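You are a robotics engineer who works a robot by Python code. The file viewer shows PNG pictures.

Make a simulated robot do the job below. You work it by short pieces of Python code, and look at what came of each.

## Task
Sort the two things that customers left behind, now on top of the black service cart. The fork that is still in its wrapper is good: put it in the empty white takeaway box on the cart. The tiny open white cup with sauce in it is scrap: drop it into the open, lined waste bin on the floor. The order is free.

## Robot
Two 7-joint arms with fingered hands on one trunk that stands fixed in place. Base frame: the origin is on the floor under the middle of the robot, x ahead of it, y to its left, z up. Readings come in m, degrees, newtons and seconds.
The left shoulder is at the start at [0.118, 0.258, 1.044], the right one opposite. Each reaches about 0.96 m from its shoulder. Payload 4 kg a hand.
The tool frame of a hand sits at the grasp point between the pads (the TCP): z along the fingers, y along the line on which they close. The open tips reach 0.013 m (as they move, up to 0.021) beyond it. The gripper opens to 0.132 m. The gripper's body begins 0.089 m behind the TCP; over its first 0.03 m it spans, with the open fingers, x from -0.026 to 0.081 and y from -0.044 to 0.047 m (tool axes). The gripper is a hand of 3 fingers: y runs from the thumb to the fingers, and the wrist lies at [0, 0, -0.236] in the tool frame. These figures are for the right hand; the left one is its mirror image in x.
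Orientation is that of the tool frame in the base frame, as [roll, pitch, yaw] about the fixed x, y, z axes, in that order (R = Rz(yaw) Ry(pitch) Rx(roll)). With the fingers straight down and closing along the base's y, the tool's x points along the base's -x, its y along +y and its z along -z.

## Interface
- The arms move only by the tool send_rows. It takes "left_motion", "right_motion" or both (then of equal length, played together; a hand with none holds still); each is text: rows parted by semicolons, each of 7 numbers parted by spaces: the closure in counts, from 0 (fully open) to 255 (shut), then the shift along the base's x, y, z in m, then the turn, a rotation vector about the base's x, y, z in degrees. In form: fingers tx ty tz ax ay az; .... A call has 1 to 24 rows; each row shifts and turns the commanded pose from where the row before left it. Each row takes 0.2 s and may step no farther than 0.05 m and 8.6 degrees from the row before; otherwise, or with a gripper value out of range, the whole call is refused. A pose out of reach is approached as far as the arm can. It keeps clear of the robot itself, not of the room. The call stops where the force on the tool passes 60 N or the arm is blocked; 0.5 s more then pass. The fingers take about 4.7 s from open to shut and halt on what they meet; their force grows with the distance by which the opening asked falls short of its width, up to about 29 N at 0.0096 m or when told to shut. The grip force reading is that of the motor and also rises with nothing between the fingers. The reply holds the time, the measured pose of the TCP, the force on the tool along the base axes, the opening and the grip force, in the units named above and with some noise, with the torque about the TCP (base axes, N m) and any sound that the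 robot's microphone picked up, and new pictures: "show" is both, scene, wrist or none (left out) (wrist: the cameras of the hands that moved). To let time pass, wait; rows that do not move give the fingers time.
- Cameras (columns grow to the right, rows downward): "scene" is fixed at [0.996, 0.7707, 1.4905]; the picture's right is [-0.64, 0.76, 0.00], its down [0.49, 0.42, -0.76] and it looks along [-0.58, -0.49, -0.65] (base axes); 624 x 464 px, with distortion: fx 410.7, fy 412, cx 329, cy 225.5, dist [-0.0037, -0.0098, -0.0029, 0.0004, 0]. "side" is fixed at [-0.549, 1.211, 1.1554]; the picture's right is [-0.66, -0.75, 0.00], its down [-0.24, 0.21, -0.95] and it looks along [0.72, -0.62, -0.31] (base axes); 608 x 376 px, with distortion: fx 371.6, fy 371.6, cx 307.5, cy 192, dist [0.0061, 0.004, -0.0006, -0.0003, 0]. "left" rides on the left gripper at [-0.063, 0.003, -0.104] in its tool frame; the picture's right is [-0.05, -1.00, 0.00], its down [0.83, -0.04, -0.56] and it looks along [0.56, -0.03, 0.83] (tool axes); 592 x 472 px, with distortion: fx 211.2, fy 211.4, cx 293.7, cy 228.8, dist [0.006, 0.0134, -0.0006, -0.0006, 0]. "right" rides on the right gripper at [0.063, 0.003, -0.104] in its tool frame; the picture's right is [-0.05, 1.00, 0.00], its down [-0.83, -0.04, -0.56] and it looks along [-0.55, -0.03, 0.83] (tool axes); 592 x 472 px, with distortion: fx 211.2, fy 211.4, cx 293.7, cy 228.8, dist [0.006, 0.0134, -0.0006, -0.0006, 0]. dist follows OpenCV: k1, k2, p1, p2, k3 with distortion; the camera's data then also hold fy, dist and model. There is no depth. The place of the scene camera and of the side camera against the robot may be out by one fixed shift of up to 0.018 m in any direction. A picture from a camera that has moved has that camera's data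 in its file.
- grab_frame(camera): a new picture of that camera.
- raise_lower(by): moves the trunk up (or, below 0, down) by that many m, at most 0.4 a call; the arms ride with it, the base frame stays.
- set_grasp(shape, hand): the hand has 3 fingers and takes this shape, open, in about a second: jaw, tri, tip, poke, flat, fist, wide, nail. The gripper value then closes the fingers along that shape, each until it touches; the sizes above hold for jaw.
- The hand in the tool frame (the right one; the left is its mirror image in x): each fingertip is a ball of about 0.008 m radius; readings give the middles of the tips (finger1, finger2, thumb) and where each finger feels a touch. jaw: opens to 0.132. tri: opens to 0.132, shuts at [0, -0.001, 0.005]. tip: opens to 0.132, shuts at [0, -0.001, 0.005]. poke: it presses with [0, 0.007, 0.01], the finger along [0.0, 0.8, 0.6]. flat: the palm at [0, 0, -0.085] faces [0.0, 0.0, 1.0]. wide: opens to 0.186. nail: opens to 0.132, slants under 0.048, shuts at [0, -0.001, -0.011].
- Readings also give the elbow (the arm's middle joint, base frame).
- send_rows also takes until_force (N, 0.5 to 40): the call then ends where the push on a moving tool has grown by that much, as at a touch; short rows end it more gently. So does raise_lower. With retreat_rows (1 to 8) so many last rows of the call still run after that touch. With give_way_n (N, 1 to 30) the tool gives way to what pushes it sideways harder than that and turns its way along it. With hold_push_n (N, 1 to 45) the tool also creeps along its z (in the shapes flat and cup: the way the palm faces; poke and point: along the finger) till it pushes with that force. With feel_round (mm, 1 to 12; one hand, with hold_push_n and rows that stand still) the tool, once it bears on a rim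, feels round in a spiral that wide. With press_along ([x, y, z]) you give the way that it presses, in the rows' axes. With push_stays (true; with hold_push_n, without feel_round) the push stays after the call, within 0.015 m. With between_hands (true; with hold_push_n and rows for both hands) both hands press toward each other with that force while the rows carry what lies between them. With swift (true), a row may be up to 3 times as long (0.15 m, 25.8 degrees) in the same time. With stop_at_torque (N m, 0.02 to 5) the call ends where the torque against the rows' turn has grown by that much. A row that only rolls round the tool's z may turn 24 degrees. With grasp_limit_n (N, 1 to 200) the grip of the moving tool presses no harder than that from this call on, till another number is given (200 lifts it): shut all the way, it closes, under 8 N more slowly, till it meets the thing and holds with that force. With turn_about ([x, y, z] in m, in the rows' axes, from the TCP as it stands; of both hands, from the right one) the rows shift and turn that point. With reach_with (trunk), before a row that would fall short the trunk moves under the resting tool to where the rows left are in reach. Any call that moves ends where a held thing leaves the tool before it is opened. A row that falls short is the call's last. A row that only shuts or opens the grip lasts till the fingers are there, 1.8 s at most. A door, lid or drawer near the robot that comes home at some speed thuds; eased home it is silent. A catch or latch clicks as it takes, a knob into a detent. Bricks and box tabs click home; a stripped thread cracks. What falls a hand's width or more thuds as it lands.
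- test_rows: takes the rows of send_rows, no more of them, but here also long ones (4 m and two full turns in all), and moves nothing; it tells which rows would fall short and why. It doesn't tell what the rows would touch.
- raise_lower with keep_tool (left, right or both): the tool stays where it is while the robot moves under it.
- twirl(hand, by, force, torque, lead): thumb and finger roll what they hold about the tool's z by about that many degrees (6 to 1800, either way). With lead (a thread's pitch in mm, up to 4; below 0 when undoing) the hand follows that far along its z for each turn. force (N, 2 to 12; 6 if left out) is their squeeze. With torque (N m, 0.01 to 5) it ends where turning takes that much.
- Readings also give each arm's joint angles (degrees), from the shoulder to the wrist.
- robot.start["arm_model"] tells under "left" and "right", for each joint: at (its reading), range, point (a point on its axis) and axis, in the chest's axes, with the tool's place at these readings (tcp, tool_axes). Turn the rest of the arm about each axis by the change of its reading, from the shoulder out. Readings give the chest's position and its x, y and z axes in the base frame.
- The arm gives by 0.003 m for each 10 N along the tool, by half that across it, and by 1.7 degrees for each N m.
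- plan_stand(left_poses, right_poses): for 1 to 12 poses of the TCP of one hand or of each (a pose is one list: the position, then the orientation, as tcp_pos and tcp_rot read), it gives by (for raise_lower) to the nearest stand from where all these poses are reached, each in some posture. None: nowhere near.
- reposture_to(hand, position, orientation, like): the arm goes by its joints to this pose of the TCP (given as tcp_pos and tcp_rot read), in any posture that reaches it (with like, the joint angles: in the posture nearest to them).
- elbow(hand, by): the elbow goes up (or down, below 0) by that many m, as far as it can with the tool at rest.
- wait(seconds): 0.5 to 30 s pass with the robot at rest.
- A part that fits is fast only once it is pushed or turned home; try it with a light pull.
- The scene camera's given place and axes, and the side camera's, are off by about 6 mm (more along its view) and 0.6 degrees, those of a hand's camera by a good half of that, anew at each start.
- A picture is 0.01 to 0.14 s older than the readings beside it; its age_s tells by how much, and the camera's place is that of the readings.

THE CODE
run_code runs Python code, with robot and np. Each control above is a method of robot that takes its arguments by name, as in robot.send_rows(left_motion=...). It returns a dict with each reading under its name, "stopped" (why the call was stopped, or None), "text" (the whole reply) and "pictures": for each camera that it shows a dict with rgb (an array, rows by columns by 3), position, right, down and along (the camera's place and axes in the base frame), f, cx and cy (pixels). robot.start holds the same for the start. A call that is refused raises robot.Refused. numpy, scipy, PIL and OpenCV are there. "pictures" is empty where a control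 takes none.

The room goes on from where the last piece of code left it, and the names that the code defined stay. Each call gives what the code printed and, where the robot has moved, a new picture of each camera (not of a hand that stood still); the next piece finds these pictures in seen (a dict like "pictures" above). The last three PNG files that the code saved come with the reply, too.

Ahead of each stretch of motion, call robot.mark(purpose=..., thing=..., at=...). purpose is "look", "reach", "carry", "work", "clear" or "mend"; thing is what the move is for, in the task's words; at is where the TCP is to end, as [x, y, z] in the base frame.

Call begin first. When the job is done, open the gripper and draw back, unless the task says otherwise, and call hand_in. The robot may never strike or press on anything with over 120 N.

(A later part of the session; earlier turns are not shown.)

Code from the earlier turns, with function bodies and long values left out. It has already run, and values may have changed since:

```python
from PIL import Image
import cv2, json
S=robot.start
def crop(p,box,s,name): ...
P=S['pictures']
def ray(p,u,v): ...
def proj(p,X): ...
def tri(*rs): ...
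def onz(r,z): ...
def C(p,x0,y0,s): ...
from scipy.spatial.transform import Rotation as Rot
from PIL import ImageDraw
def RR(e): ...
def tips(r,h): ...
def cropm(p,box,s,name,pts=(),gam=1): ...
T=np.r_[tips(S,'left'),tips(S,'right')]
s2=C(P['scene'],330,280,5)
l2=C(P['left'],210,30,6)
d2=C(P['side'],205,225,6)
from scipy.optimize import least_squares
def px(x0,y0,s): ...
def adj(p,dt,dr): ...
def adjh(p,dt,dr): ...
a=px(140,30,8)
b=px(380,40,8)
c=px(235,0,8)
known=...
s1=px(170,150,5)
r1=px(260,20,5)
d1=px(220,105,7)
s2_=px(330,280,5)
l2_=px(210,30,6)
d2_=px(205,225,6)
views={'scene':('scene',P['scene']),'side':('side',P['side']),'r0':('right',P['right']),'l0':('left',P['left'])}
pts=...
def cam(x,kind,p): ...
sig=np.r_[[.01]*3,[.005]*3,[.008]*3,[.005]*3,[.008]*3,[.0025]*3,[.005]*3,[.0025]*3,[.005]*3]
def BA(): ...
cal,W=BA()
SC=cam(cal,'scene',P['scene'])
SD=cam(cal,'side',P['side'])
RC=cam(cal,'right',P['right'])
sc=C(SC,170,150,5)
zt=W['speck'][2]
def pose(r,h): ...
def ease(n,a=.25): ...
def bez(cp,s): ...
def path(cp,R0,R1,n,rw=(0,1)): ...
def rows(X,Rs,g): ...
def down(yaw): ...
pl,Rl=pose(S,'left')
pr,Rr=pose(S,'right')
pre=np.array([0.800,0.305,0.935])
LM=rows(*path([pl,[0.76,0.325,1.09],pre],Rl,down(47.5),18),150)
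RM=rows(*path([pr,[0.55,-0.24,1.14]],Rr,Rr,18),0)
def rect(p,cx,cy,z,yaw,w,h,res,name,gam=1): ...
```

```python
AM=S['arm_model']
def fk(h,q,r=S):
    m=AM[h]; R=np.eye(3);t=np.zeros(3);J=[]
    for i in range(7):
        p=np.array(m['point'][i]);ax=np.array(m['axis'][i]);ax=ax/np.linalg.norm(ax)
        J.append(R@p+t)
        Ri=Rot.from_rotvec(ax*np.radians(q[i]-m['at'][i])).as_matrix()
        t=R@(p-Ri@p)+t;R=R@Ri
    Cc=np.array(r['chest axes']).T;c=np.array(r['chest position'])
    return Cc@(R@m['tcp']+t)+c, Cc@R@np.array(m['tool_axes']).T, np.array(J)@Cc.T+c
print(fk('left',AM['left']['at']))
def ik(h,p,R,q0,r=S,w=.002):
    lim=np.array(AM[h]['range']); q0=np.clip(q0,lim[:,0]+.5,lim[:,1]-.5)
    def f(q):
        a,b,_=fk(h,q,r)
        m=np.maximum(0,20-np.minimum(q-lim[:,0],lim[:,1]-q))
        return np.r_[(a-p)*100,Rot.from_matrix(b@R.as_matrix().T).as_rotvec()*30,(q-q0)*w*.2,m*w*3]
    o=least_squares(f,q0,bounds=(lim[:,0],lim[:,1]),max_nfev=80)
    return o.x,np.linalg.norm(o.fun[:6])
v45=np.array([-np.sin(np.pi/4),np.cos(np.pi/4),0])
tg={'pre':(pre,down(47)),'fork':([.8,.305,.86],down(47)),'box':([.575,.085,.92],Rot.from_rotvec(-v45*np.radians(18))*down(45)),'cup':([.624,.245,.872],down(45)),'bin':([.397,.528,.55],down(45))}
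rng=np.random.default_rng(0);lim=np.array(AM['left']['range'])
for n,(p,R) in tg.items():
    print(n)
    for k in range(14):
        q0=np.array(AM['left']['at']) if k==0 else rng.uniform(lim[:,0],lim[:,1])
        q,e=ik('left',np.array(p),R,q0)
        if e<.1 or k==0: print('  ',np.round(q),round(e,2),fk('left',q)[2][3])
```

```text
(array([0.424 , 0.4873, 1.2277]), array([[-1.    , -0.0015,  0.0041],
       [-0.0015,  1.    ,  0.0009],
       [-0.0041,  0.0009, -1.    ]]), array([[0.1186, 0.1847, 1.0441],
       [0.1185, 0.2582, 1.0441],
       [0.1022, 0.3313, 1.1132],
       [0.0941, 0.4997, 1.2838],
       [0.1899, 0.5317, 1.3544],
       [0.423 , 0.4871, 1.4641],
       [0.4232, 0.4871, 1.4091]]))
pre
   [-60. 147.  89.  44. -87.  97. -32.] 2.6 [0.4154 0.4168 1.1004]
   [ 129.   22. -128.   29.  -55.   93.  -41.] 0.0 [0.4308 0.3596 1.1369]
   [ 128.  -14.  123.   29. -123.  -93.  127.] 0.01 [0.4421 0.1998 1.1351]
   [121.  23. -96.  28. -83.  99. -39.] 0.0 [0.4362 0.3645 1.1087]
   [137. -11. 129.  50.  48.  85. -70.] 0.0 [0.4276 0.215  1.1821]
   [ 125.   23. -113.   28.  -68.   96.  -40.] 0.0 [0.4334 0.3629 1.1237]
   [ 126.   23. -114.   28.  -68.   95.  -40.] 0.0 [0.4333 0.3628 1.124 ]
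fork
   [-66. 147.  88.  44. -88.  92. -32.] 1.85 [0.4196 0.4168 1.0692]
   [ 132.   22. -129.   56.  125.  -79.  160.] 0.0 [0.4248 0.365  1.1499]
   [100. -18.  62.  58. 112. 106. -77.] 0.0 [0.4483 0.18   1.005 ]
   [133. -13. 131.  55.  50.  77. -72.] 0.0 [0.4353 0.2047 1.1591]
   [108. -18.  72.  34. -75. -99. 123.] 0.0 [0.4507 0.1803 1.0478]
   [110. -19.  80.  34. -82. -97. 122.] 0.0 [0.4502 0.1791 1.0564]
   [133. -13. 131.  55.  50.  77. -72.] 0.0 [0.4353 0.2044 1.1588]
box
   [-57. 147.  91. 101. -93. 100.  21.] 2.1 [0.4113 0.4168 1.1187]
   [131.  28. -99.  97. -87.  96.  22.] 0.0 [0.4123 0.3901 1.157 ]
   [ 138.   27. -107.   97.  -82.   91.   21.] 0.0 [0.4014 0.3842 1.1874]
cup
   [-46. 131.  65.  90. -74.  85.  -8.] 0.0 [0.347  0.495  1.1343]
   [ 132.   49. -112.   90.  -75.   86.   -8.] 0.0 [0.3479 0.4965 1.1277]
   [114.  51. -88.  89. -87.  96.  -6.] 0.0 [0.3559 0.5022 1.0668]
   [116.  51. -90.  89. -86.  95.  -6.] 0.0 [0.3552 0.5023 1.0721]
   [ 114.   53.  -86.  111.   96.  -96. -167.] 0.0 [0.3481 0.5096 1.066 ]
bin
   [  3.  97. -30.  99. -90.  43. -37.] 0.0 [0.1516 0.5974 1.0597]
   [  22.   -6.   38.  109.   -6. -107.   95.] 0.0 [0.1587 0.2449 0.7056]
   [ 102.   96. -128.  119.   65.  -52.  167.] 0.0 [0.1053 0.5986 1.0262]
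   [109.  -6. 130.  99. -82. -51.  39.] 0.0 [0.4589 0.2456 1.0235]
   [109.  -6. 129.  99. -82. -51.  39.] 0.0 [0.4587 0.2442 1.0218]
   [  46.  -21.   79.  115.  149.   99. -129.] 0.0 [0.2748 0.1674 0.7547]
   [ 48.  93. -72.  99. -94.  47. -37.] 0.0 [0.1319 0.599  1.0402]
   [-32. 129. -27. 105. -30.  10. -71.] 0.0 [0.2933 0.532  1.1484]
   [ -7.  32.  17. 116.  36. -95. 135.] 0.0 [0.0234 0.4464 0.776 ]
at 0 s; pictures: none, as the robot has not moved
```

```python
q0=np.array(AM['left']['at'])
for tgt,like in [((.78,.315,.975),[122,28,-100,45,-78,100,-42]),((.8,.305,.95),[122,28,-100,45,-78,100,-42])]:
    q1,e=ik('left',np.array(tgt),down(47),np.array(like,float)); print(np.round(q1),e)
    for s in np.linspace(0,1,11):
        p,R,J=fk('left',q0+(q1-q0)*s); print(round(s,1),p,R[:,2],J[3],J[5])
e=lambda R:list(np.round(R.as_euler('xyz',degrees=True),1))
print(robot.plan_stand(left_poses=[[*map(float,p),*map(float,e(R))] for p,R in tg.values()])['text'])
```

```text
[ 133.   26. -123.   35.  -60.   96.  -38.] 8.902162711850268e-05
0.0 [0.424  0.4873 1.2277] [ 0.0041  0.0009 -1.    ] [0.0941 0.4997 1.2838] [0.423  0.4871 1.4641]
0.1 [0.4138 0.5693 1.1813] [ 0.0947 -0.2077 -0.9736] [0.0745 0.5442 1.2247] [0.3914 0.6184 1.4114]
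0.2 [0.4218 0.62   1.1102] [ 0.153  -0.3903 -0.9079] [0.0772 0.5762 1.1604] [0.3857 0.7122 1.3248]
0.3 [0.4523 0.634  1.0307] [ 0.1647 -0.5378 -0.8268] [0.1021 0.5943 1.0998] [0.4134 0.7611 1.2261]
0.4 [0.501  0.6127 0.9586] [ 0.1275 -0.642  -0.7561] [0.146  0.5981 1.0512] [0.4709 0.7644 1.1373]
0.5 [0.5587 0.5637 0.9049] [ 0.0518 -0.6942 -0.7179] [0.2028 0.5879 1.0208] [0.5465 0.7278 1.0746]
0.6 [0.6156 0.4992 0.8739] [-0.0408 -0.6859 -0.7265] [0.2646 0.5648 1.0121] [0.6252 0.6613 1.0456]
0.7 [0.6658 0.4329 0.865 ] [-0.12   -0.6101 -0.7832] [0.3231 0.5305 1.0253] [0.6942 0.5771 1.0501]
0.8 [0.7087 0.3765 0.8772] [-0.1534 -0.4647 -0.8721] [0.3711 0.4871 1.0577] [0.745  0.4864 1.0833]
0.9 [0.7465 0.3371 0.912 ] [-0.1159 -0.2557 -0.9598] [0.4029 0.4368 1.1041] [0.7739 0.3976 1.1388]
1.0 [0.78  0.315 0.975] [ 0. -0. -1.] [0.4153 0.3819 1.1583] [0.78   0.315  1.2114]
[ 128.   21. -120.   27.  -62.   96.  -41.] 0.00012403160989273007
0.0 [0.424  0.4873 1.2277] [ 0.0041  0.0009 -1.    ] [0.0941 0.4997 1.2838] [0.423  0.4871 1.4641]
0.1 [0.4162 0.573  1.1802] [ 0.0983 -0.2128 -0.9721] [0.0771 0.5455 1.2232] [0.393  0.6233 1.41  ]
0.2 [0.4257 0.6273 1.1059] [ 0.1585 -0.3971 -0.904 ] [0.0819 0.5779 1.1573] [0.3883 0.7211 1.3196]
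0.3 [0.4571 0.6437 1.0212] [ 0.1706 -0.5444 -0.8213] [0.1089 0.5954 1.0949] [0.4167 0.7724 1.2153]
0.4 [0.5064 0.6232 0.9428] [ 0.1328 -0.648  -0.75  ] [0.1544 0.5974 1.0443] [0.4751 0.7764 1.1201]
0.5 [0.5649 0.5735 0.8827] [ 0.0552 -0.7003 -0.7117] [0.2127 0.5845 1.0116] [0.5519 0.7391 1.0509]
0.6 [0.623  0.5074 0.8462] [-0.0409 -0.6922 -0.7206] [0.2758 0.5577 1.0002] [0.6327 0.671  1.0165]
0.7 [0.6752 0.4389 0.8339] [-0.1247 -0.6159 -0.7779] [0.3358 0.5191 1.0106] [0.7047 0.5845 1.0177]
0.8 [0.7209 0.3795 0.8452] [-0.1618 -0.4686 -0.8684] [0.3852 0.4709 1.0399] [0.7592 0.4903 1.0504]
0.9 [0.7625 0.3353 0.8821] [-0.1239 -0.257  -0.9584] [0.4186 0.4158 1.0832] [0.7918 0.396  1.1086]
1.0 [0.8   0.305 0.95 ] [ 0. -0. -1.] [0.4327 0.3561 1.1341] [0.8    0.305  1.1864]
by: None
at 0 s; pictures: scene, side
```

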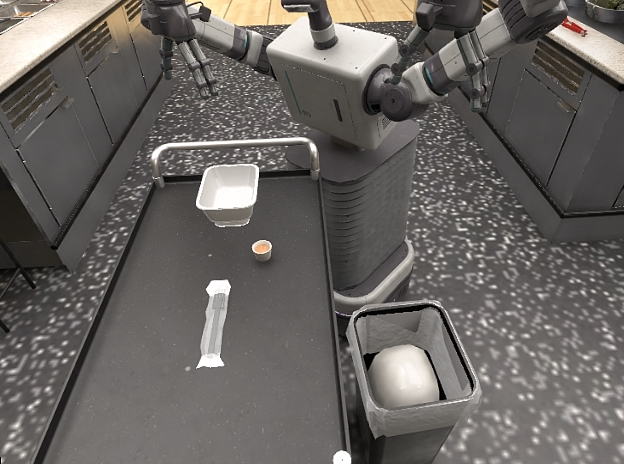

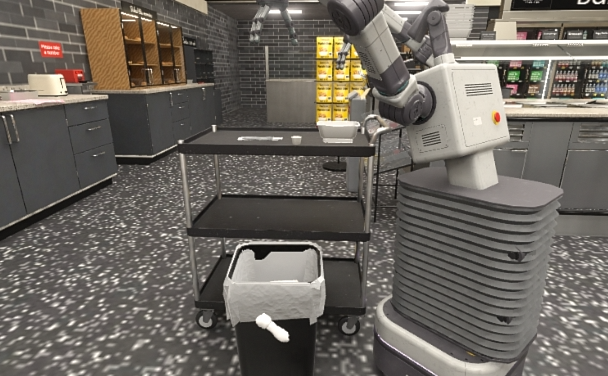

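```python
def ps(*pp): return robot.plan_stand(left_poses=[[*map(float,p),*map(float,e(R))] for p,R in pp])['text']
for n,t in tg.items(): print(n,e(t[1]),ps(t))
for p in [(.78,.315,.975),(.76,.32,1.0),(.72,.34,1.02),(.8,.305,.9)]: print(p,ps((p,down(47))))
def seq(p0,R0,L):
    out=[]
    for p,R in L:
        p=np.array(p,float); out.append('100 %.4f %.4f %.4f %.2f %.2f %.2f'%(*(p-p0),*(R*R0.inv()).as_rotvec(degrees=True))); p0,R0=p,R
    return '; '.join(out)
L=[((.624,.245,.95),down(20)),((.624,.245,.872),down(20)),((.6,.27,.95),down(20)),((.397,.528,.93),down(20)),((.397,.528,.55),down(20)),((.397,.528,.93),down(20)),(pre,down(47)),tg['fork'],(pre,down(47)),((.575,.085,1.0),tg['box'][1]),tg['box']]
print(robot.test_rows(left_motion=seq(pl,Rl,L))['text'])
```

```text
pre [np.float64(-180.0), np.float64(0.0), np.float64(-133.0)] by: None
fork [np.float64(-180.0), np.float64(0.0), np.float64(-133.0)] by: 0.0
box [np.float64(180.0), np.float64(18.0), np.float64(-135.0)] by: 0.1
cup [np.float64(-180.0), np.float64(0.0), np.float64(-135.0)] by: 0.0
bin [np.float64(-180.0), np.float64(0.0), np.float64(-135.0)] by: 0.0
(0.78, 0.315, 0.975) by: 0.0
(0.76, 0.32, 1.0) by: 0.0
(0.72, 0.34, 1.02) by: 0.0
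(0.8, 0.305, 0.9) by: None
left hand would fall short: row 10, 11 (row 10: the arm would meet the other arm; short by 0.081 m and 5.0 degrees; the last pose is in reach with the trunk moved by 0.05 m; with reach_with the robot looks for a place from which the rows are in reach)
left fingertips at the last pose, as now bent (base frame): [[0.53, 0.145, 0.922], [0.514, 0.129, 0.914], [0.627, 0.031, 0.919]]
at 0 s; pictures: scene, side
```

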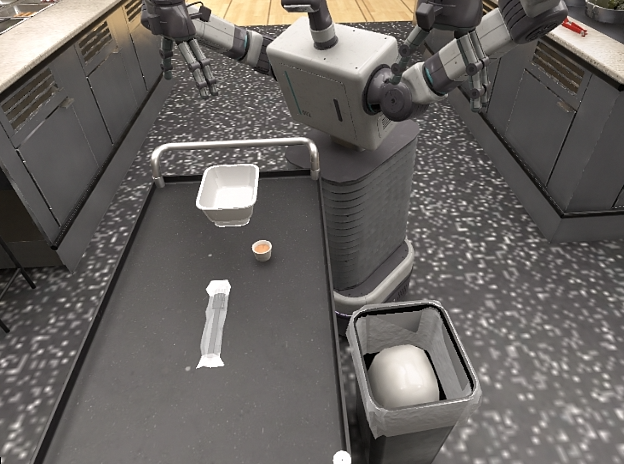

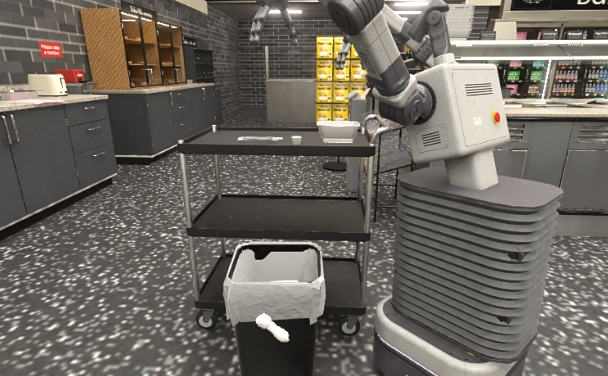

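```python
for y in (20,35,47):
    L=[((.624,.245,.93),down(y)),((.624,.245,.872),down(y)),((.6,.27,.95),down(y)),((.397,.528,.93),down(y)),((.397,.528,.52),down(y)),((.45,.528,.93),down(y)),(pre,down(47)),tg['fork'],(pre,down(47)),((.575,.085,1.0),tg['box'][1]),tg['box']]
    rm=['0 0 0 0 0 0 0']*len(L); rm[6]='0 0 -0.23 -0.01 0 0 0'
    print(y,robot.test_rows(left_motion=seq(pl,Rl,L),right_motion='; '.join(rm))['text'])
# cart edge + bin contents
for uv in [(320,185),(328,270),(338,380),(343,450)]: print(onz(ray(SC,*uv),.872))
LC=cam(cal,'left',P['left'])
print('bin fill',tri(C(SC,330,280,5)(390,470),C(LC,210,30,6)(430,500)))
for z in (.3,.35,.4,.45): print(z,(proj(SD,[.397,.528,z])[0]-[205,225]+.5)*6)
```

```text
20 every row is in reach
left fingertips at the last pose, as now bent (base frame): [[0.53, 0.145, 0.922], [0.514, 0.129, 0.914], [0.627, 0.031, 0.919]]
right fingertips at the last pose, as now bent (base frame): [[0.552, -0.164, 1.138], [0.576, -0.164, 1.138], [0.564, -0.313, 1.139]]
35 every row is in reach
left fingertips at the last pose, as now bent (base frame): [[0.53, 0.145, 0.922], [0.514, 0.129, 0.914], [0.627, 0.031, 0.919]]
right fingertips at the last pose, as now bent (base frame): [[0.552, -0.164, 1.138], [0.576, -0.164, 1.138], [0.564, -0.313, 1.139]]
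47 every row is in reach
left fingertips at the last pose, as now bent (base frame): [[0.53, 0.145, 0.922], [0.514, 0.129, 0.914], [0.627, 0.031, 0.919]]
right fingertips at the last pose, as now bent (base frame): [[0.552, -0.164, 1.138], [0.576, -0.164, 1.138], [0.564, -0.313, 1.139]]
[0.365  0.1816 0.872 ]
[0.5804 0.3935 0.872 ]
[0.752  0.5615 0.872 ]
[0.8285 0.6336 0.872 ]
bin fill (array([0.4049, 0.5331, 0.3989]), [0.0017, 0.0017])
0.3 [437.5318 519.2298]
0.35 [435.8583 448.9301]
0.4 [434.1409 376.9788]
0.45 [432.3779 303.3126]
at 0 s; pictures: scene, side
```

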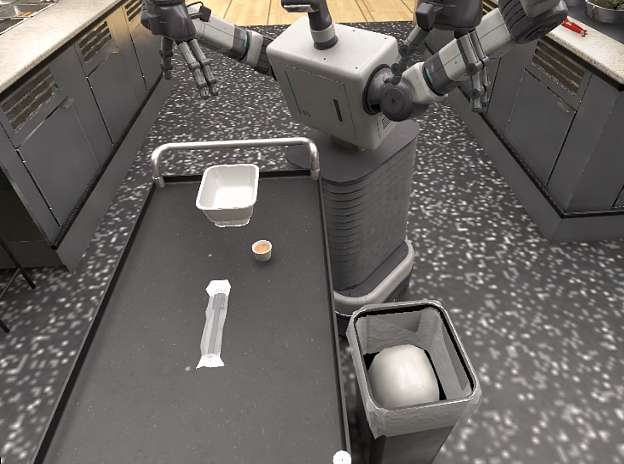

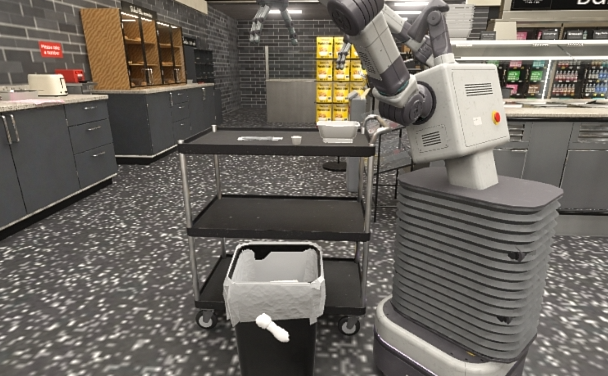

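```python
pc=np.array([.624,.245,.93])
LM=rows(*path([pl,[.615,.26,1.07],pc],Rl,down(42),16),120)
t=robot.test_rows(left_motion=LM)['text'];print(t)
if t.startswith('every'):
    robot.mark(purpose='reach',thing='tiny white cup with sauce',at=[.624,.245,.872])
    r=robot.send_rows(left_motion=LM); print(r['text'])
```

```text
every row is in reach
left fingertips at the last pose, as now bent (base frame): [[0.582, 0.306, 0.928], [0.564, 0.29, 0.928], [0.673, 0.188, 0.929]]
clock: 4.3
left_tcp_pos: [0.6221, 0.2434, 0.931]
left_tcp_rot: [-179.9, -0.2, -137.9]
left_wrist_force: [0.3, -0.6, -0.3]
left_torque: [0.01, 0.02, -0.03]
left_width: 0.0699
left_grip_force: 0.1
left_shape: jaw
left_fingertips: [[-0.0115, 0.0427, 0.0055], [0.0121, 0.0429, 0.0061], [0.0, -0.0444, 0.0041]]
left_joint angles: [-23.5, 139.1, 41.4, 90.0, -55.5, 78.9, -17.4]
left_elbow: [0.3164, 0.4643, 1.2258]
right_tcp_pos: [0.5641, -0.0062, 1.1529]
right_tcp_rot: [-180.0, -0.1, 180.0]
right_wrist_force: [0.0, -0.6, 0.1]
right_torque: [-0.01, 0.05, -0.04]
right_width: 0.1319
right_grip_force: 0.0
right_shape: jaw
right_fingertips: [[0.0118, 0.0739, 0.0051], [-0.0122, 0.0737, 0.0052], [0.0006, -0.0748, 0.0032]]
right_joint angles: [139.2, 14.6, -73.4, 82.8, 118.5, -115.3, -11.0]
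right_elbow: [0.4044, -0.3154, 1.2197]
left joints allow a turn about the tool's z of: [160.0, -190.0]
trunk travel left (down, up): [-0.1, 0.362]
chest position: [0.0867, 0.0014, 1.0543]
chest axes: [[0.943, -0.0004, -0.3328], [0.0, 1.0, -0.001], [0.3328, 0.001, 0.943]]
at 4 s; pictures: scene, left, side
```

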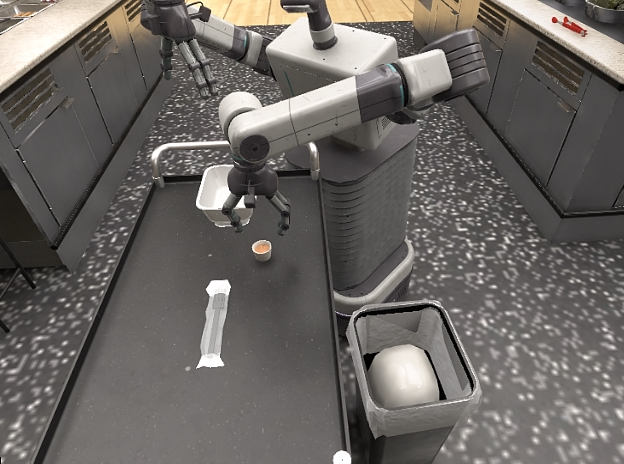

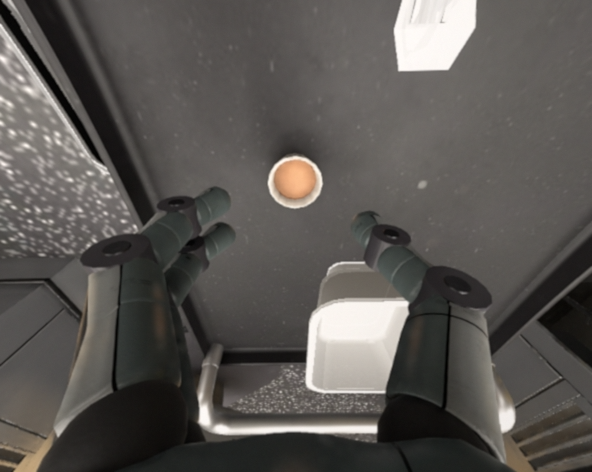

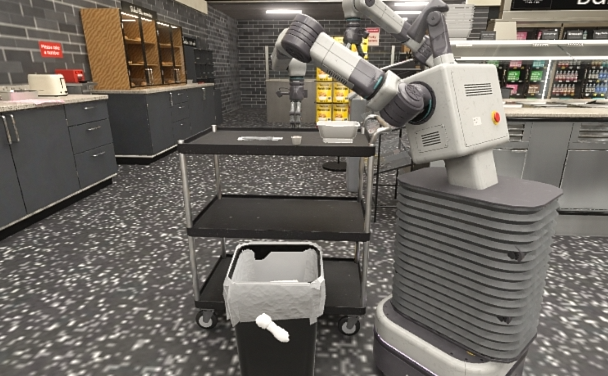

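```python
V1=dict(seen); T1=tips(r,'left')
cropm(V1['left'],(190,130,440,270),5,'a.png',T1)
cropm(cam(cal,'scene',V1['scene']),(210,190,310,290),9,'b.png',T1,.7)
cropm(V1['left'],(370,0,500,90),8,'c.png',[],2)
```

```text
at 4 s; pictures: a.png, b.png, c.png
```

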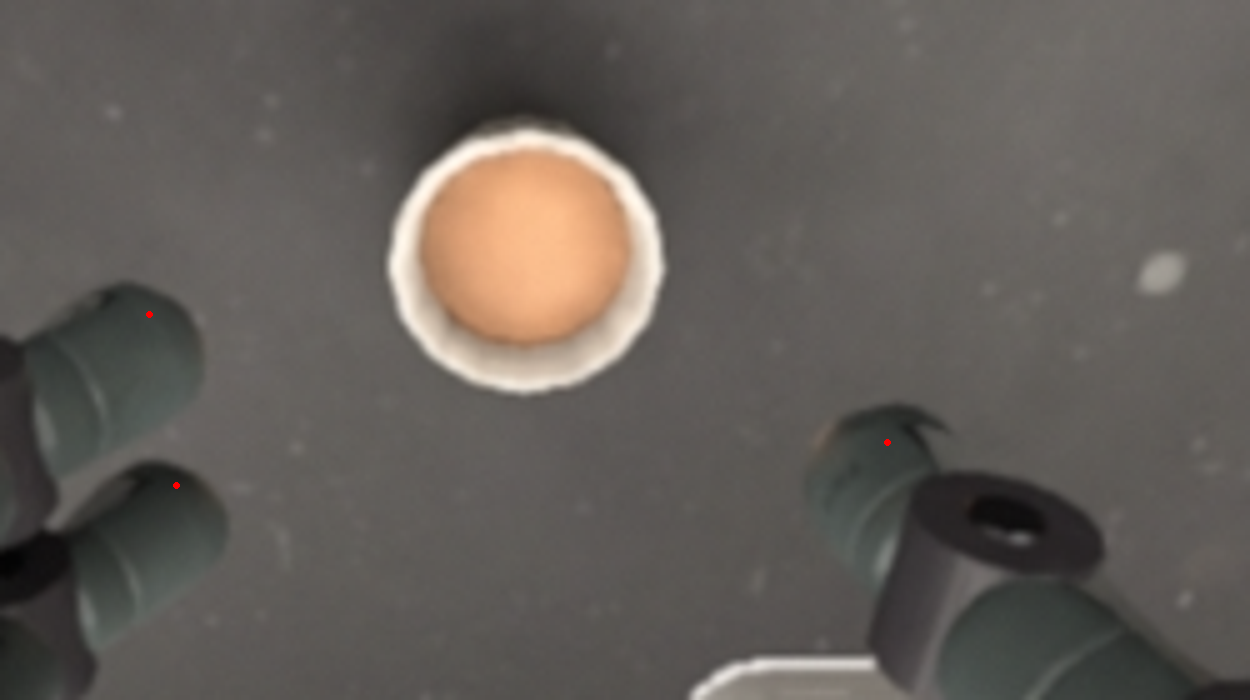

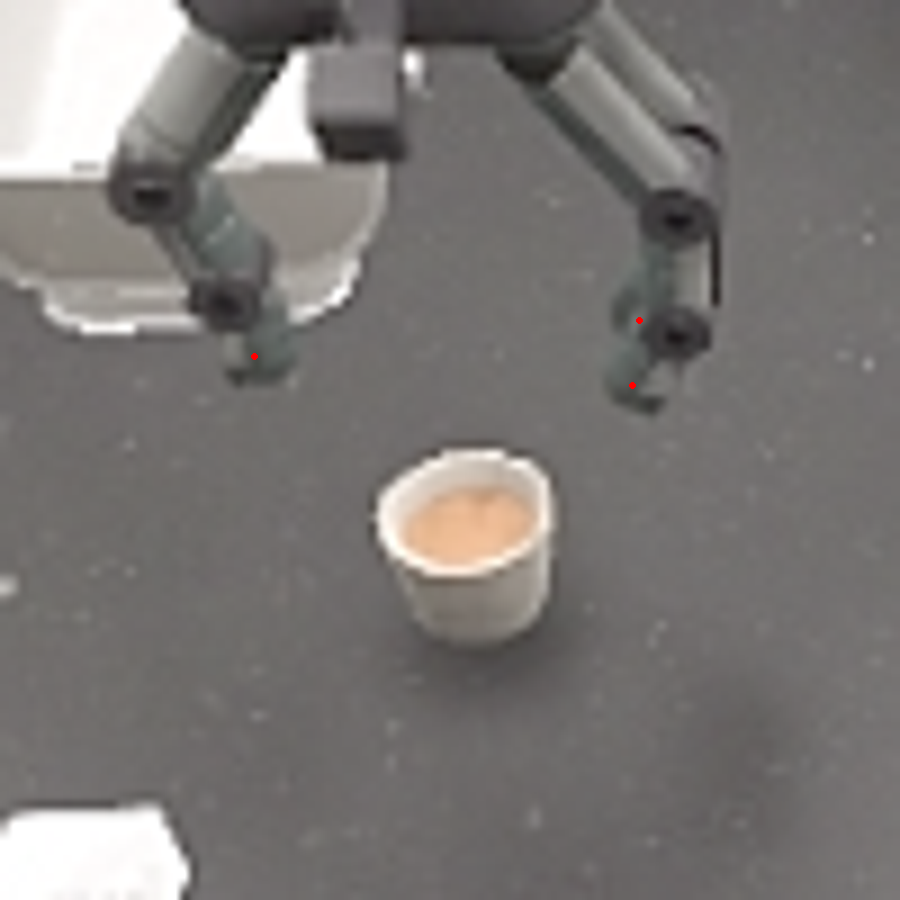

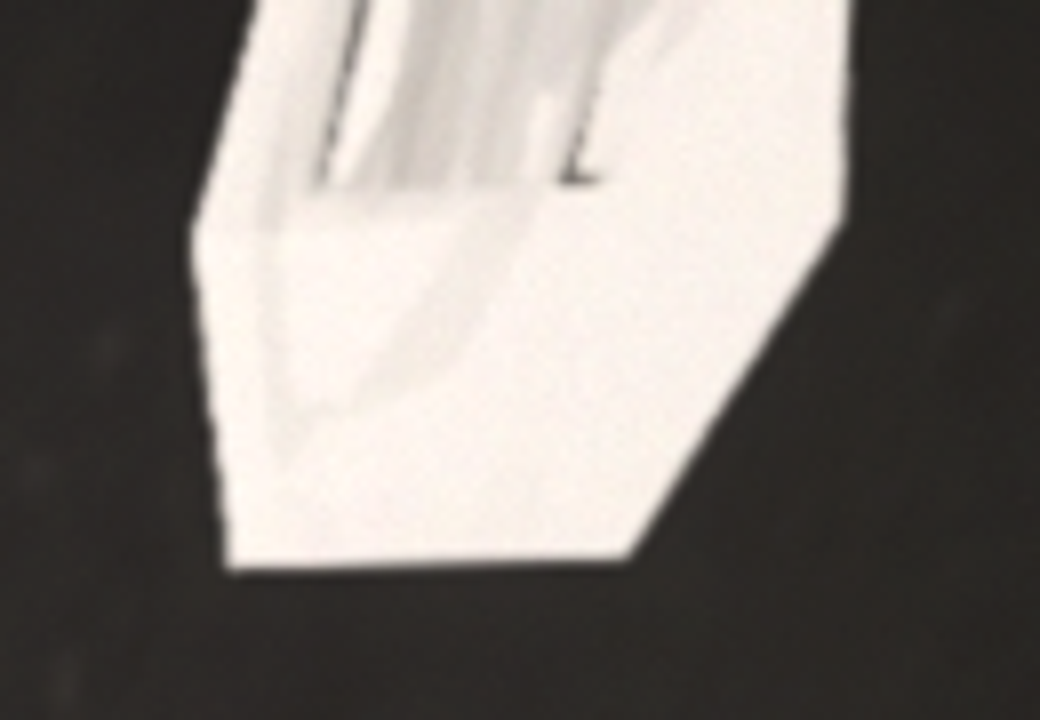

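```python
views['l1']=('left',V1['left'])
a=px(190,130,5);b=px(210,190,9);c=px(370,0,8)
pts['cup'].append(('l1',a(527,260))); pts['speck'].append(('l1',a(1162,273)))
known+= [('scene',T1[0],b(636,384)),('scene',T1[2],b(260,357))]
pts['ftl']=[('scene',s1(205,652)),('l1',c(630,558))]; pts['ftr']=[('scene',s1(288,650)),('l1',c(228,570))]
pts['fwl']=[('scene',s1(181,695)),('l1',c(845,218))]; pts['fwr']=[('scene',s1(305,685)),('l1',c(192,238))]
cal,W=BA()
L1=cam(cal,'left',V1['left']); SC=cam(cal,'scene',P['scene']);SD=cam(cal,'side',P['side']);RC=cam(cal,'right',P['right'])
for p in (L1,V1['left']):
    E=np.array([onz(ray(p,*a(*uv)),W['cup'][2]) for uv in [(390,265),(664,265),(527,129),(527,393)]]); print(E.mean(0),np.linalg.norm(E[0]-E[1]),np.linalg.norm(E[2]-E[3]))
```

```text
cost 8.873280195289926 133
[[ 0.0142  0.0029 -0.0094]
 [ 0.0047  0.0006 -0.0011]
 [-0.0075 -0.0077  0.0049]
 [-0.0012  0.0001 -0.0013]
 [-0.0024  0.0044 -0.0084]
 [ 0.0008  0.0024  0.0004]
 [-0.0034  0.0003  0.0037]
 [-0.0001 -0.0003 -0.0003]
 [ 0.0005  0.0031  0.0018]]
cup [0.6249 0.2441 0.8792]
speck [0.6986 0.1512 0.8514]
b0 [0.4613 0.0528 0.9253]
b1 [ 0.5427 -0.0326  0.9284]
b2 [0.6612 0.0814 0.9263]
b3 [0.5723 0.1685 0.9208]
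f0 [0.7354 0.2322 0.8576]
f1 [0.8652 0.3741 0.8535]
bin0 [0.3982 0.341  0.5048]
bin1 [0.2096 0.506  0.4999]
bin2 [0.4004 0.7144 0.4955]
bin3 [0.586  0.5507 0.5025]
ftl [0.7461 0.2211 0.8589]
ftr [0.7231 0.244  0.8575]
fwl [0.7657 0.2292 0.8565]
fwr [0.7309 0.2643 0.8578]
[0.624  0.2432 0.8792] 0.04289428320513162 0.043384374158421384
[0.6234 0.2432 0.8792] 0.04287264631917297 0.04337250558957938
at 4 s; pictures: none, as the robot has not moved
```

```python
def brief(r):
    print('\n'.join(l for l in r['text'].split('\n') if not l.startswith(('right_','chest','trunk'))))
p,R=pose(r,'left')
robot.mark(purpose='reach',thing='tiny white cup with sauce',at=[.6243,.2435,.870])
r=robot.send_rows(left_motion=rows(*path([p,[.6243,.2435,.870]],R,R,6),[123,126,130,134,138,140]))
brief(r)
if not r['stopped']:
    r=robot.send_rows(left_motion='255 0 0 0 0 0 0',grasp_limit_n=4); brief(r)
```

```text
clock: 6.0
left_tcp_pos: [0.6235, 0.2431, 0.8708]
left_tcp_rot: [-180.0, -0.3, -137.9]
left_wrist_force: [0.9, 0.3, -1.0]
left_torque: [-0.01, 0.0, 0.01]
left_width: 0.0588
left_grip_force: 0.0
left_shape: jaw
left_fingertips: [[-0.0122, 0.0364, 0.005], [0.0123, 0.037, 0.005], [-0.0001, -0.0393, 0.0039]]
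left_joint angles: [-29.5, 138.2, 41.6, 91.8, -59.6, 73.4, -15.5]
left_elbow: [0.334, 0.4667, 1.2048]
left joints allow a turn about the tool's z of: [160.0, -190.0]
clock: 8.5
left_tcp_pos: [0.6235, 0.2433, 0.8709]
left_tcp_rot: [-179.9, -0.3, -137.9]
left_wrist_force: [0.2, 0.6, 0.0]
left_mean force: [-0.01, -0.02, 0.0]
left_torque: [-0.02, 0.01, 0.03]
left_width: 0.0
left_grip_force: 4.1
left_shape: jaw
left_fingertips: [[-0.0122, 0.0046, 0.0049], [0.0118, 0.0044, 0.0053], [0.0002, -0.0058, 0.0036]]
left_joint angles: [-29.5, 138.1, 41.6, 91.8, -59.6, 73.4, -15.5]
left_elbow: [0.334, 0.4667, 1.2048]
left joints allow a turn about the tool's z of: [160.0, -190.0]
at 8 s; pictures: scene, left, side
```

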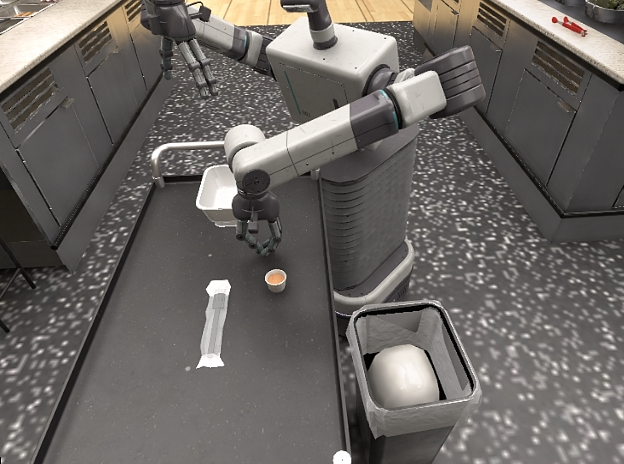

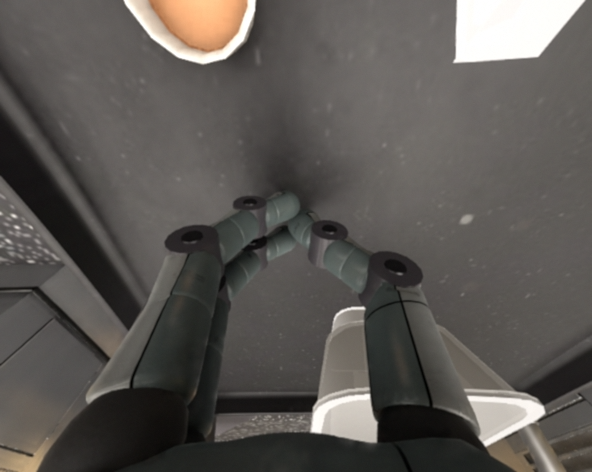

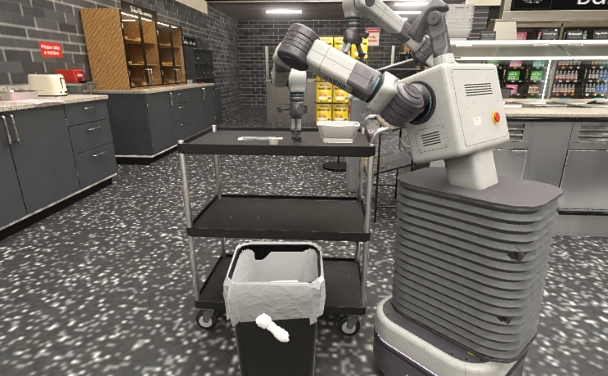

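```python
V2=dict(seen); g=robot.grab_frame(camera='right'); V2['right']=g['pictures']['right']
cropm(cam(cal,'scene',V2['scene']),(220,205,320,305),9,'a.png',[W['cup']],.7)
cropm(cam(cal,'left',V2['left']),(100,0,400,280),4,'b.png',[W['cup'],W['cup']-[0,0,.014],*tips(r,'left')])
cropm(V2['side'],(230,110,320,160),12,'c.png',[],.8)
```

```text
at 8 s; pictures: a.png, b.png, c.png
```

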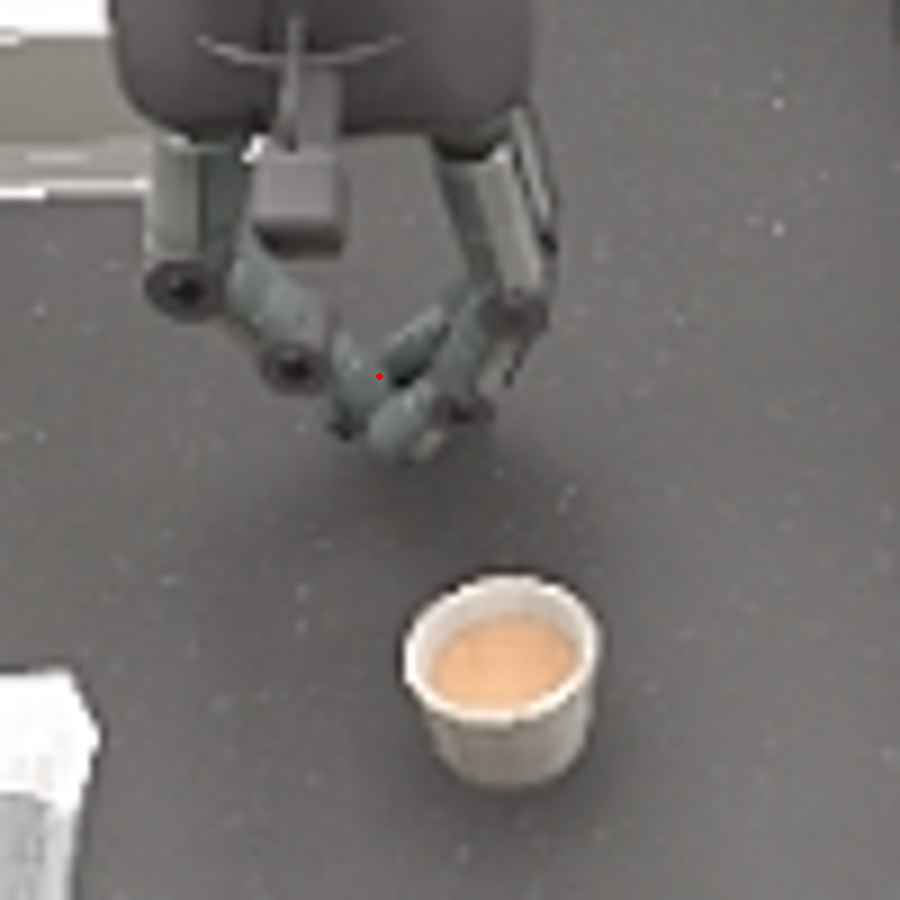

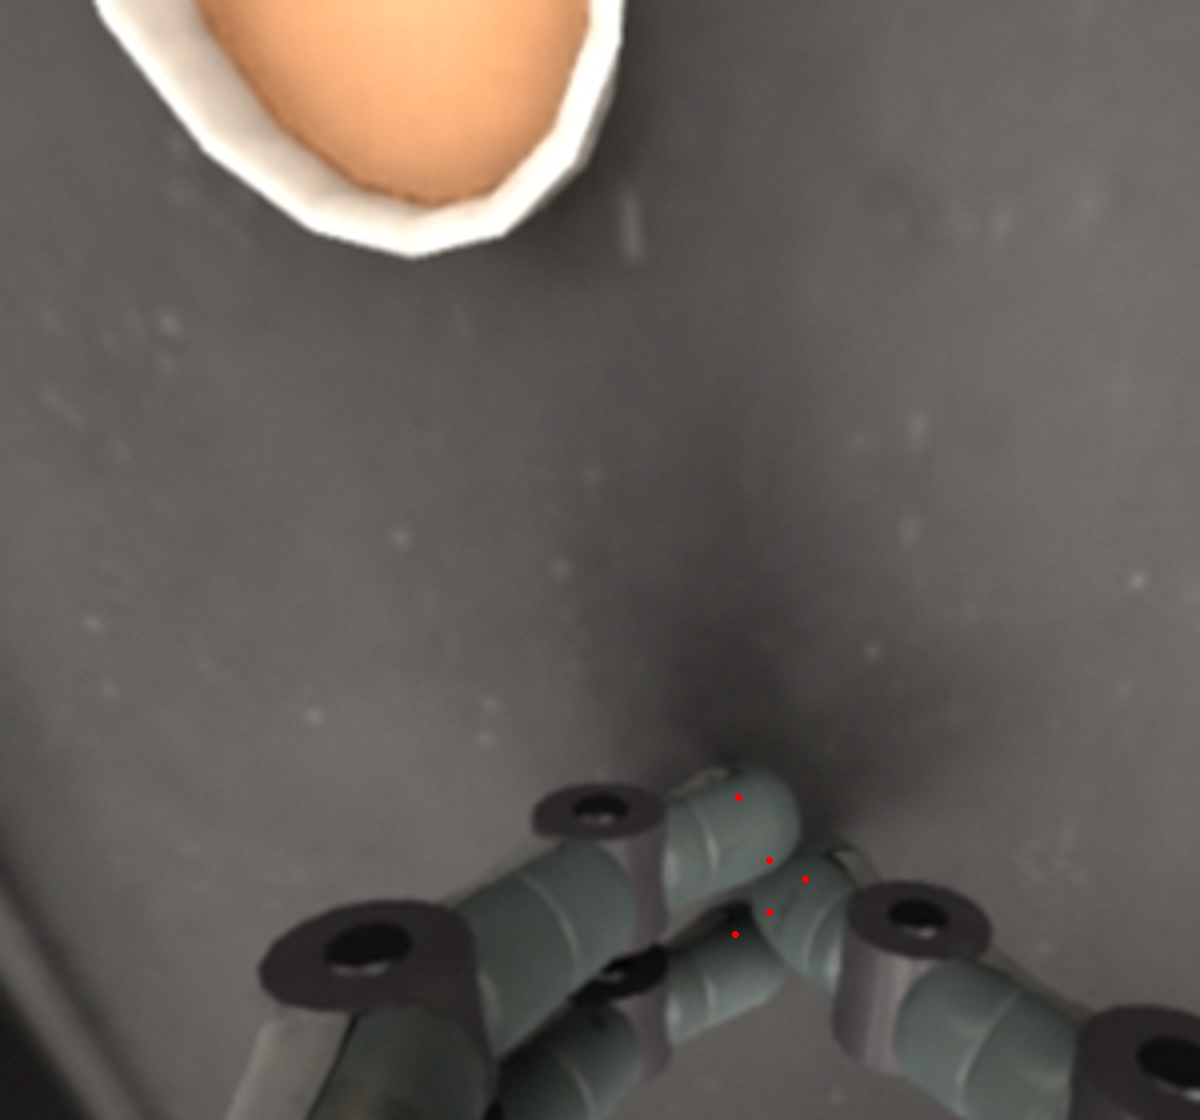

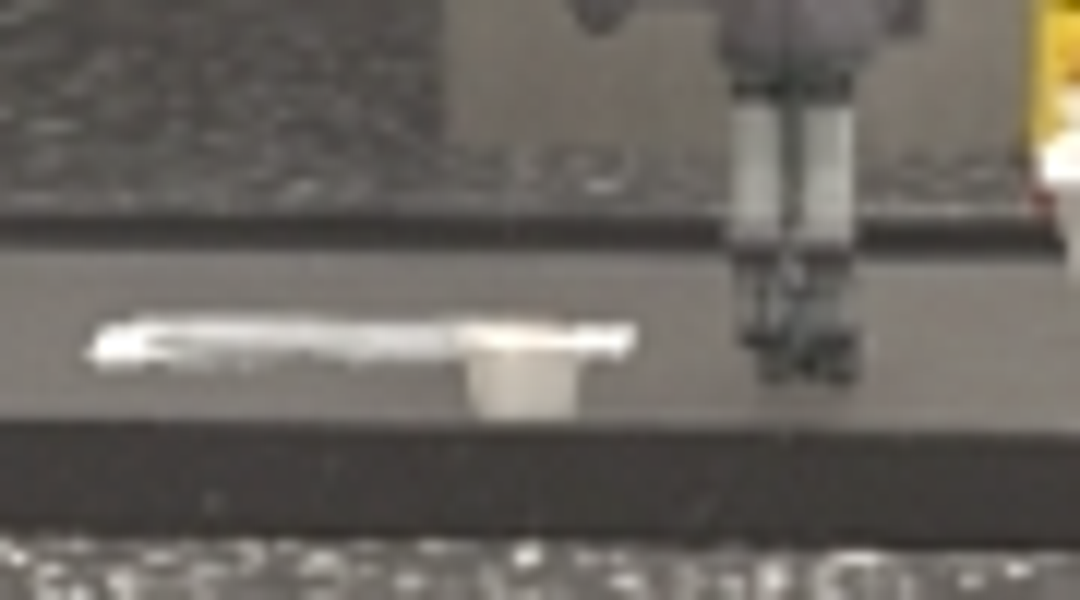

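```python
c2=onz(C(SC,220,205,9)(502,648),.8792); print(c2)
L2=cam(cal,'left',V2['left']); l=C(L2,100,0,4)
E=np.array([onz(l(*uv),.8792) for uv in [(98,10),(205,150),(312,230),(412,258),(505,236),(578,162),(620,40)]])
o=least_squares(lambda x:np.linalg.norm(E[:,:2]-x,axis=1)-.0217,c2[:2]); print(o.x,o.fun)
c2[:2]=(c2[:2]+o.x)/2
p,R=pose(r,'left'); tgt=np.r_[c2[:2],.908]
LM=rows(*path([p,p+[0.005,0.01,.05],tgt+[-.005,-.01,.025],tgt],R,R,12),125)
t=robot.test_rows(left_motion=LM+'; 125 0 0 -0.04 0 0 0')['text'];print(t)
if t.startswith('every'):
    robot.mark(purpose='mend',thing='tiny white cup with sauce',at=[float(c2[0]),float(c2[1]),.871])
    r=robot.send_rows(left_motion=LM); brief(r)
```

```text
[0.6667 0.3295 0.8792]
[0.6675 0.3307] [-0.0001 -0.0001 -0.      0.0001  0.0001  0.0001 -0.0003]
every row is in reach
left fingertips at the last pose, as now bent (base frame): [[0.675, 0.341, 0.864], [0.657, 0.325, 0.864], [0.672, 0.325, 0.866]]
clock: 11.4
left_tcp_pos: [0.6692, 0.3287, 0.9082]
left_tcp_rot: [-179.9, -0.3, -138.0]
left_wrist_force: [-0.5, -0.1, -0.1]
left_torque: [0.0, -0.03, 0.04]
left_width: 0.0665
left_grip_force: 0.1
left_shape: jaw
left_fingertips: [[-0.0123, 0.0413, 0.0048], [0.0117, 0.0411, 0.0056], [0.0004, -0.0425, 0.0042]]
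left_joint angles: [-29.6, 134.9, 41.3, 78.8, -59.0, 80.5, -29.1]
left_elbow: [0.3258, 0.4837, 1.1949]
left joints allow a turn about the tool's z of: [140.0, -210.0]
at 11 s; pictures: scene, left, side
```

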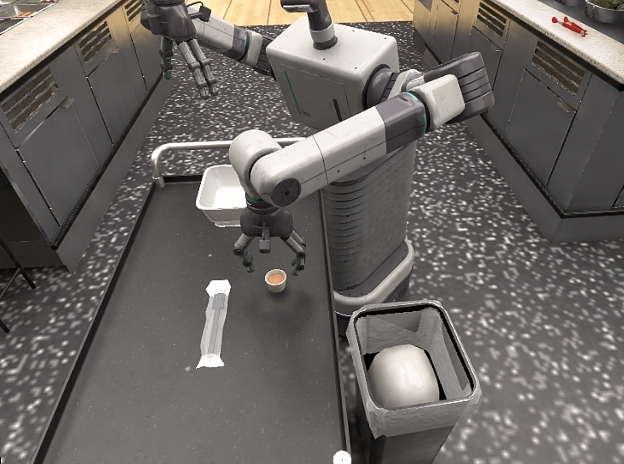

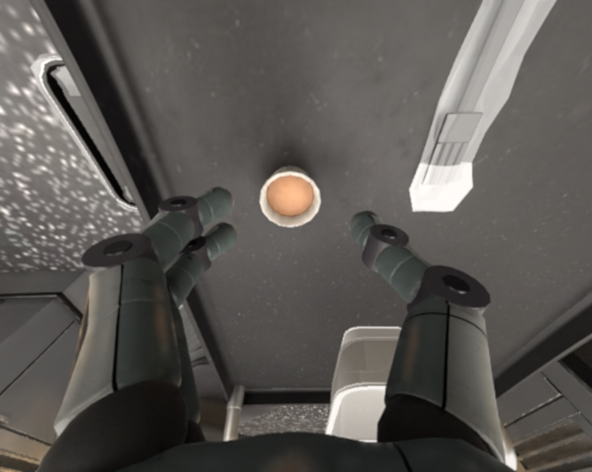

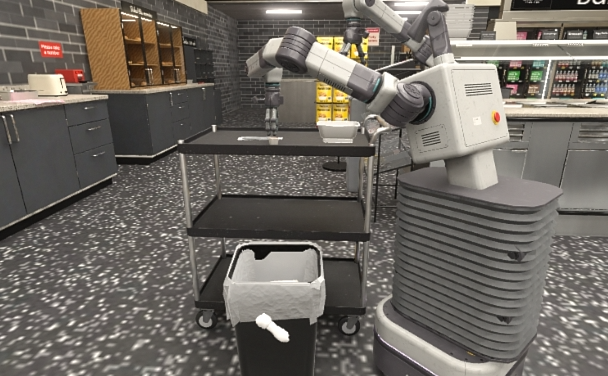

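```python
V3=dict(seen); L3=cam(cal,'left',V3['left'])
def cupfit(pic,seed,z=None):
    m=(pic['rgb'][...,0]>170).astype(np.uint8)
    n,lab=cv2.connectedComponents(m); m=(lab==lab[seed[1],seed[0]]).astype(np.uint8)
    cs=max(cv2.findContours(m,cv2.RETR_EXTERNAL,cv2.CHAIN_APPROX_NONE)[0],key=len)[:,0]
    E=np.array([onz(ray(pic,*map(float,uv)),z) for uv in cs])
    o=least_squares(lambda x:np.linalg.norm(E[:,:2]-x[:2],axis=1)-x[2],np.r_[E[:,:2].mean(0),.02],loss='soft_l1',f_scale=.0005)
    return o.x,np.std(o.fun)
print(cupfit(L3,(290,198),.8792),cupfit(L1,(295,182),.8792))
cx=cupfit(L3,(290,198),.8792)[0]; c3=np.r_[cx[:2],.8792]
d=c3-L3['position'];print(tri((L3['position'],d/np.linalg.norm(d)),C(SC,220,205,9)(502,648)))
p,R=pose(r,'left');print(R.inv().apply(c3-p))
cropm(L3,(170,140,420,290),5,'a.png',[c3,c3-[0,0,.028],*tips(r,'left')])
ims=[rect(q,.8,.305,.857,47,.25,.08,.00025,None) for q in (SC,L3)]
Image.fromarray(np.vstack([np.array(i) for i in ims])).save('b.png')
```

```text
(array([0.667 , 0.3295, 0.0209]), np.float64(0.00025780617674331103)) (array([0.6236, 0.2431, 0.0209]), np.float64(0.00025189816499115775))
(array([0.667 , 0.3296, 0.8794]), [0.0001, 0.0001])
[0.0009 0.0021 0.029 ]
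at 11 s; pictures: a.png, b.png
```

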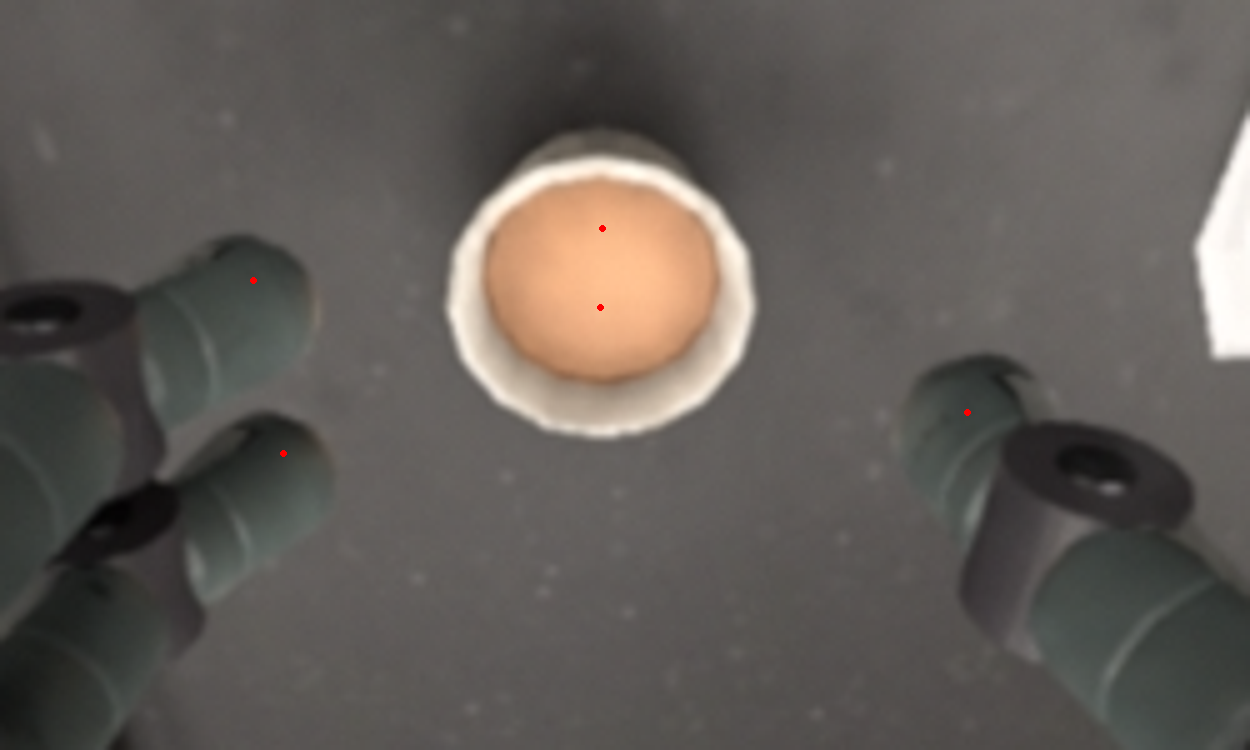

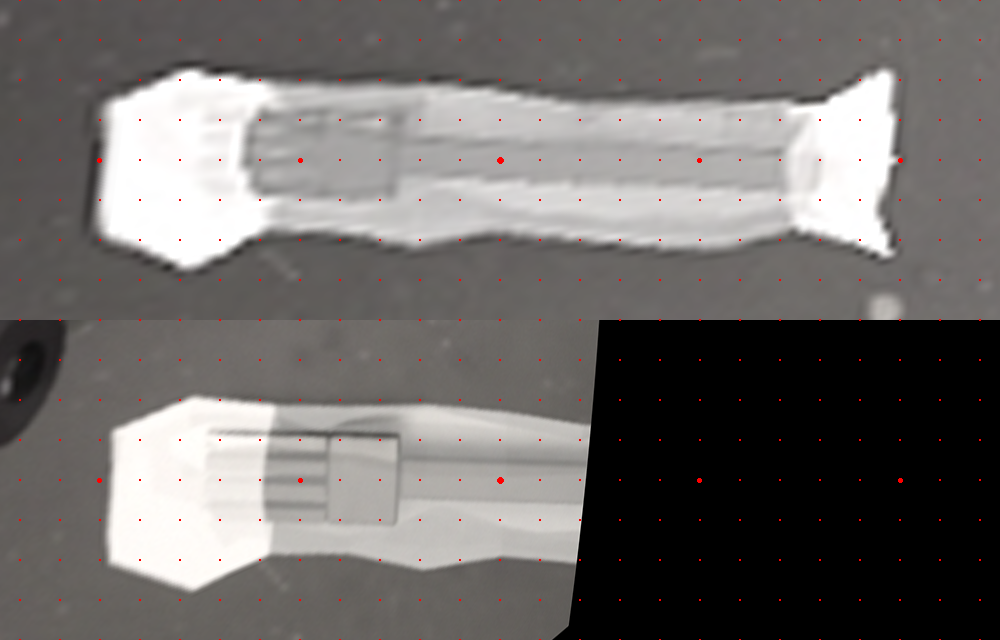

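```python
p,R=pose(r,'left'); tgt=np.array([.6668,.3298,.871])
robot.mark(purpose='reach',thing='tiny white cup with sauce',at=list(map(float,tgt)))
r=robot.send_rows(left_motion=rows(*path([p,tgt],R,R,6),[131,138,145,153,161,168]),grasp_limit_n=3,show='wrist'); brief(r)
p,R=pose(r,'left');print(R.inv().apply(c3-p))
cropm(cam(cal,'left',r['pictures']['left']),(190,150,400,290),6,'a.png',[c3,c3-[0,0,.013],*tips(r,'left')])
```

```text
clock: 13.1
left_tcp_pos: [0.6654, 0.3304, 0.8713]
left_tcp_rot: [-180.0, -0.3, -137.9]
left_wrist_force: [0.1, 1.0, -0.7]
left_torque: [0.01, 0.01, 0.04]
left_width: 0.0441
left_grip_force: 0.1
left_shape: jaw
left_fingertips: [[-0.012, 0.0306, 0.0049], [0.0121, 0.0322, 0.0057], [0.0008, -0.0306, 0.0031]]
left_joint angles: [-31.7, 134.1, 39.8, 80.8, -60.1, 76.4, -28.4]
left_elbow: [0.3233, 0.4889, 1.1833]
left joints allow a turn about the tool's z of: [140.0, -210.0]
[-0.0005 -0.0017 -0.0079]
at 13 s; pictures: scene, left, side, a.png
```

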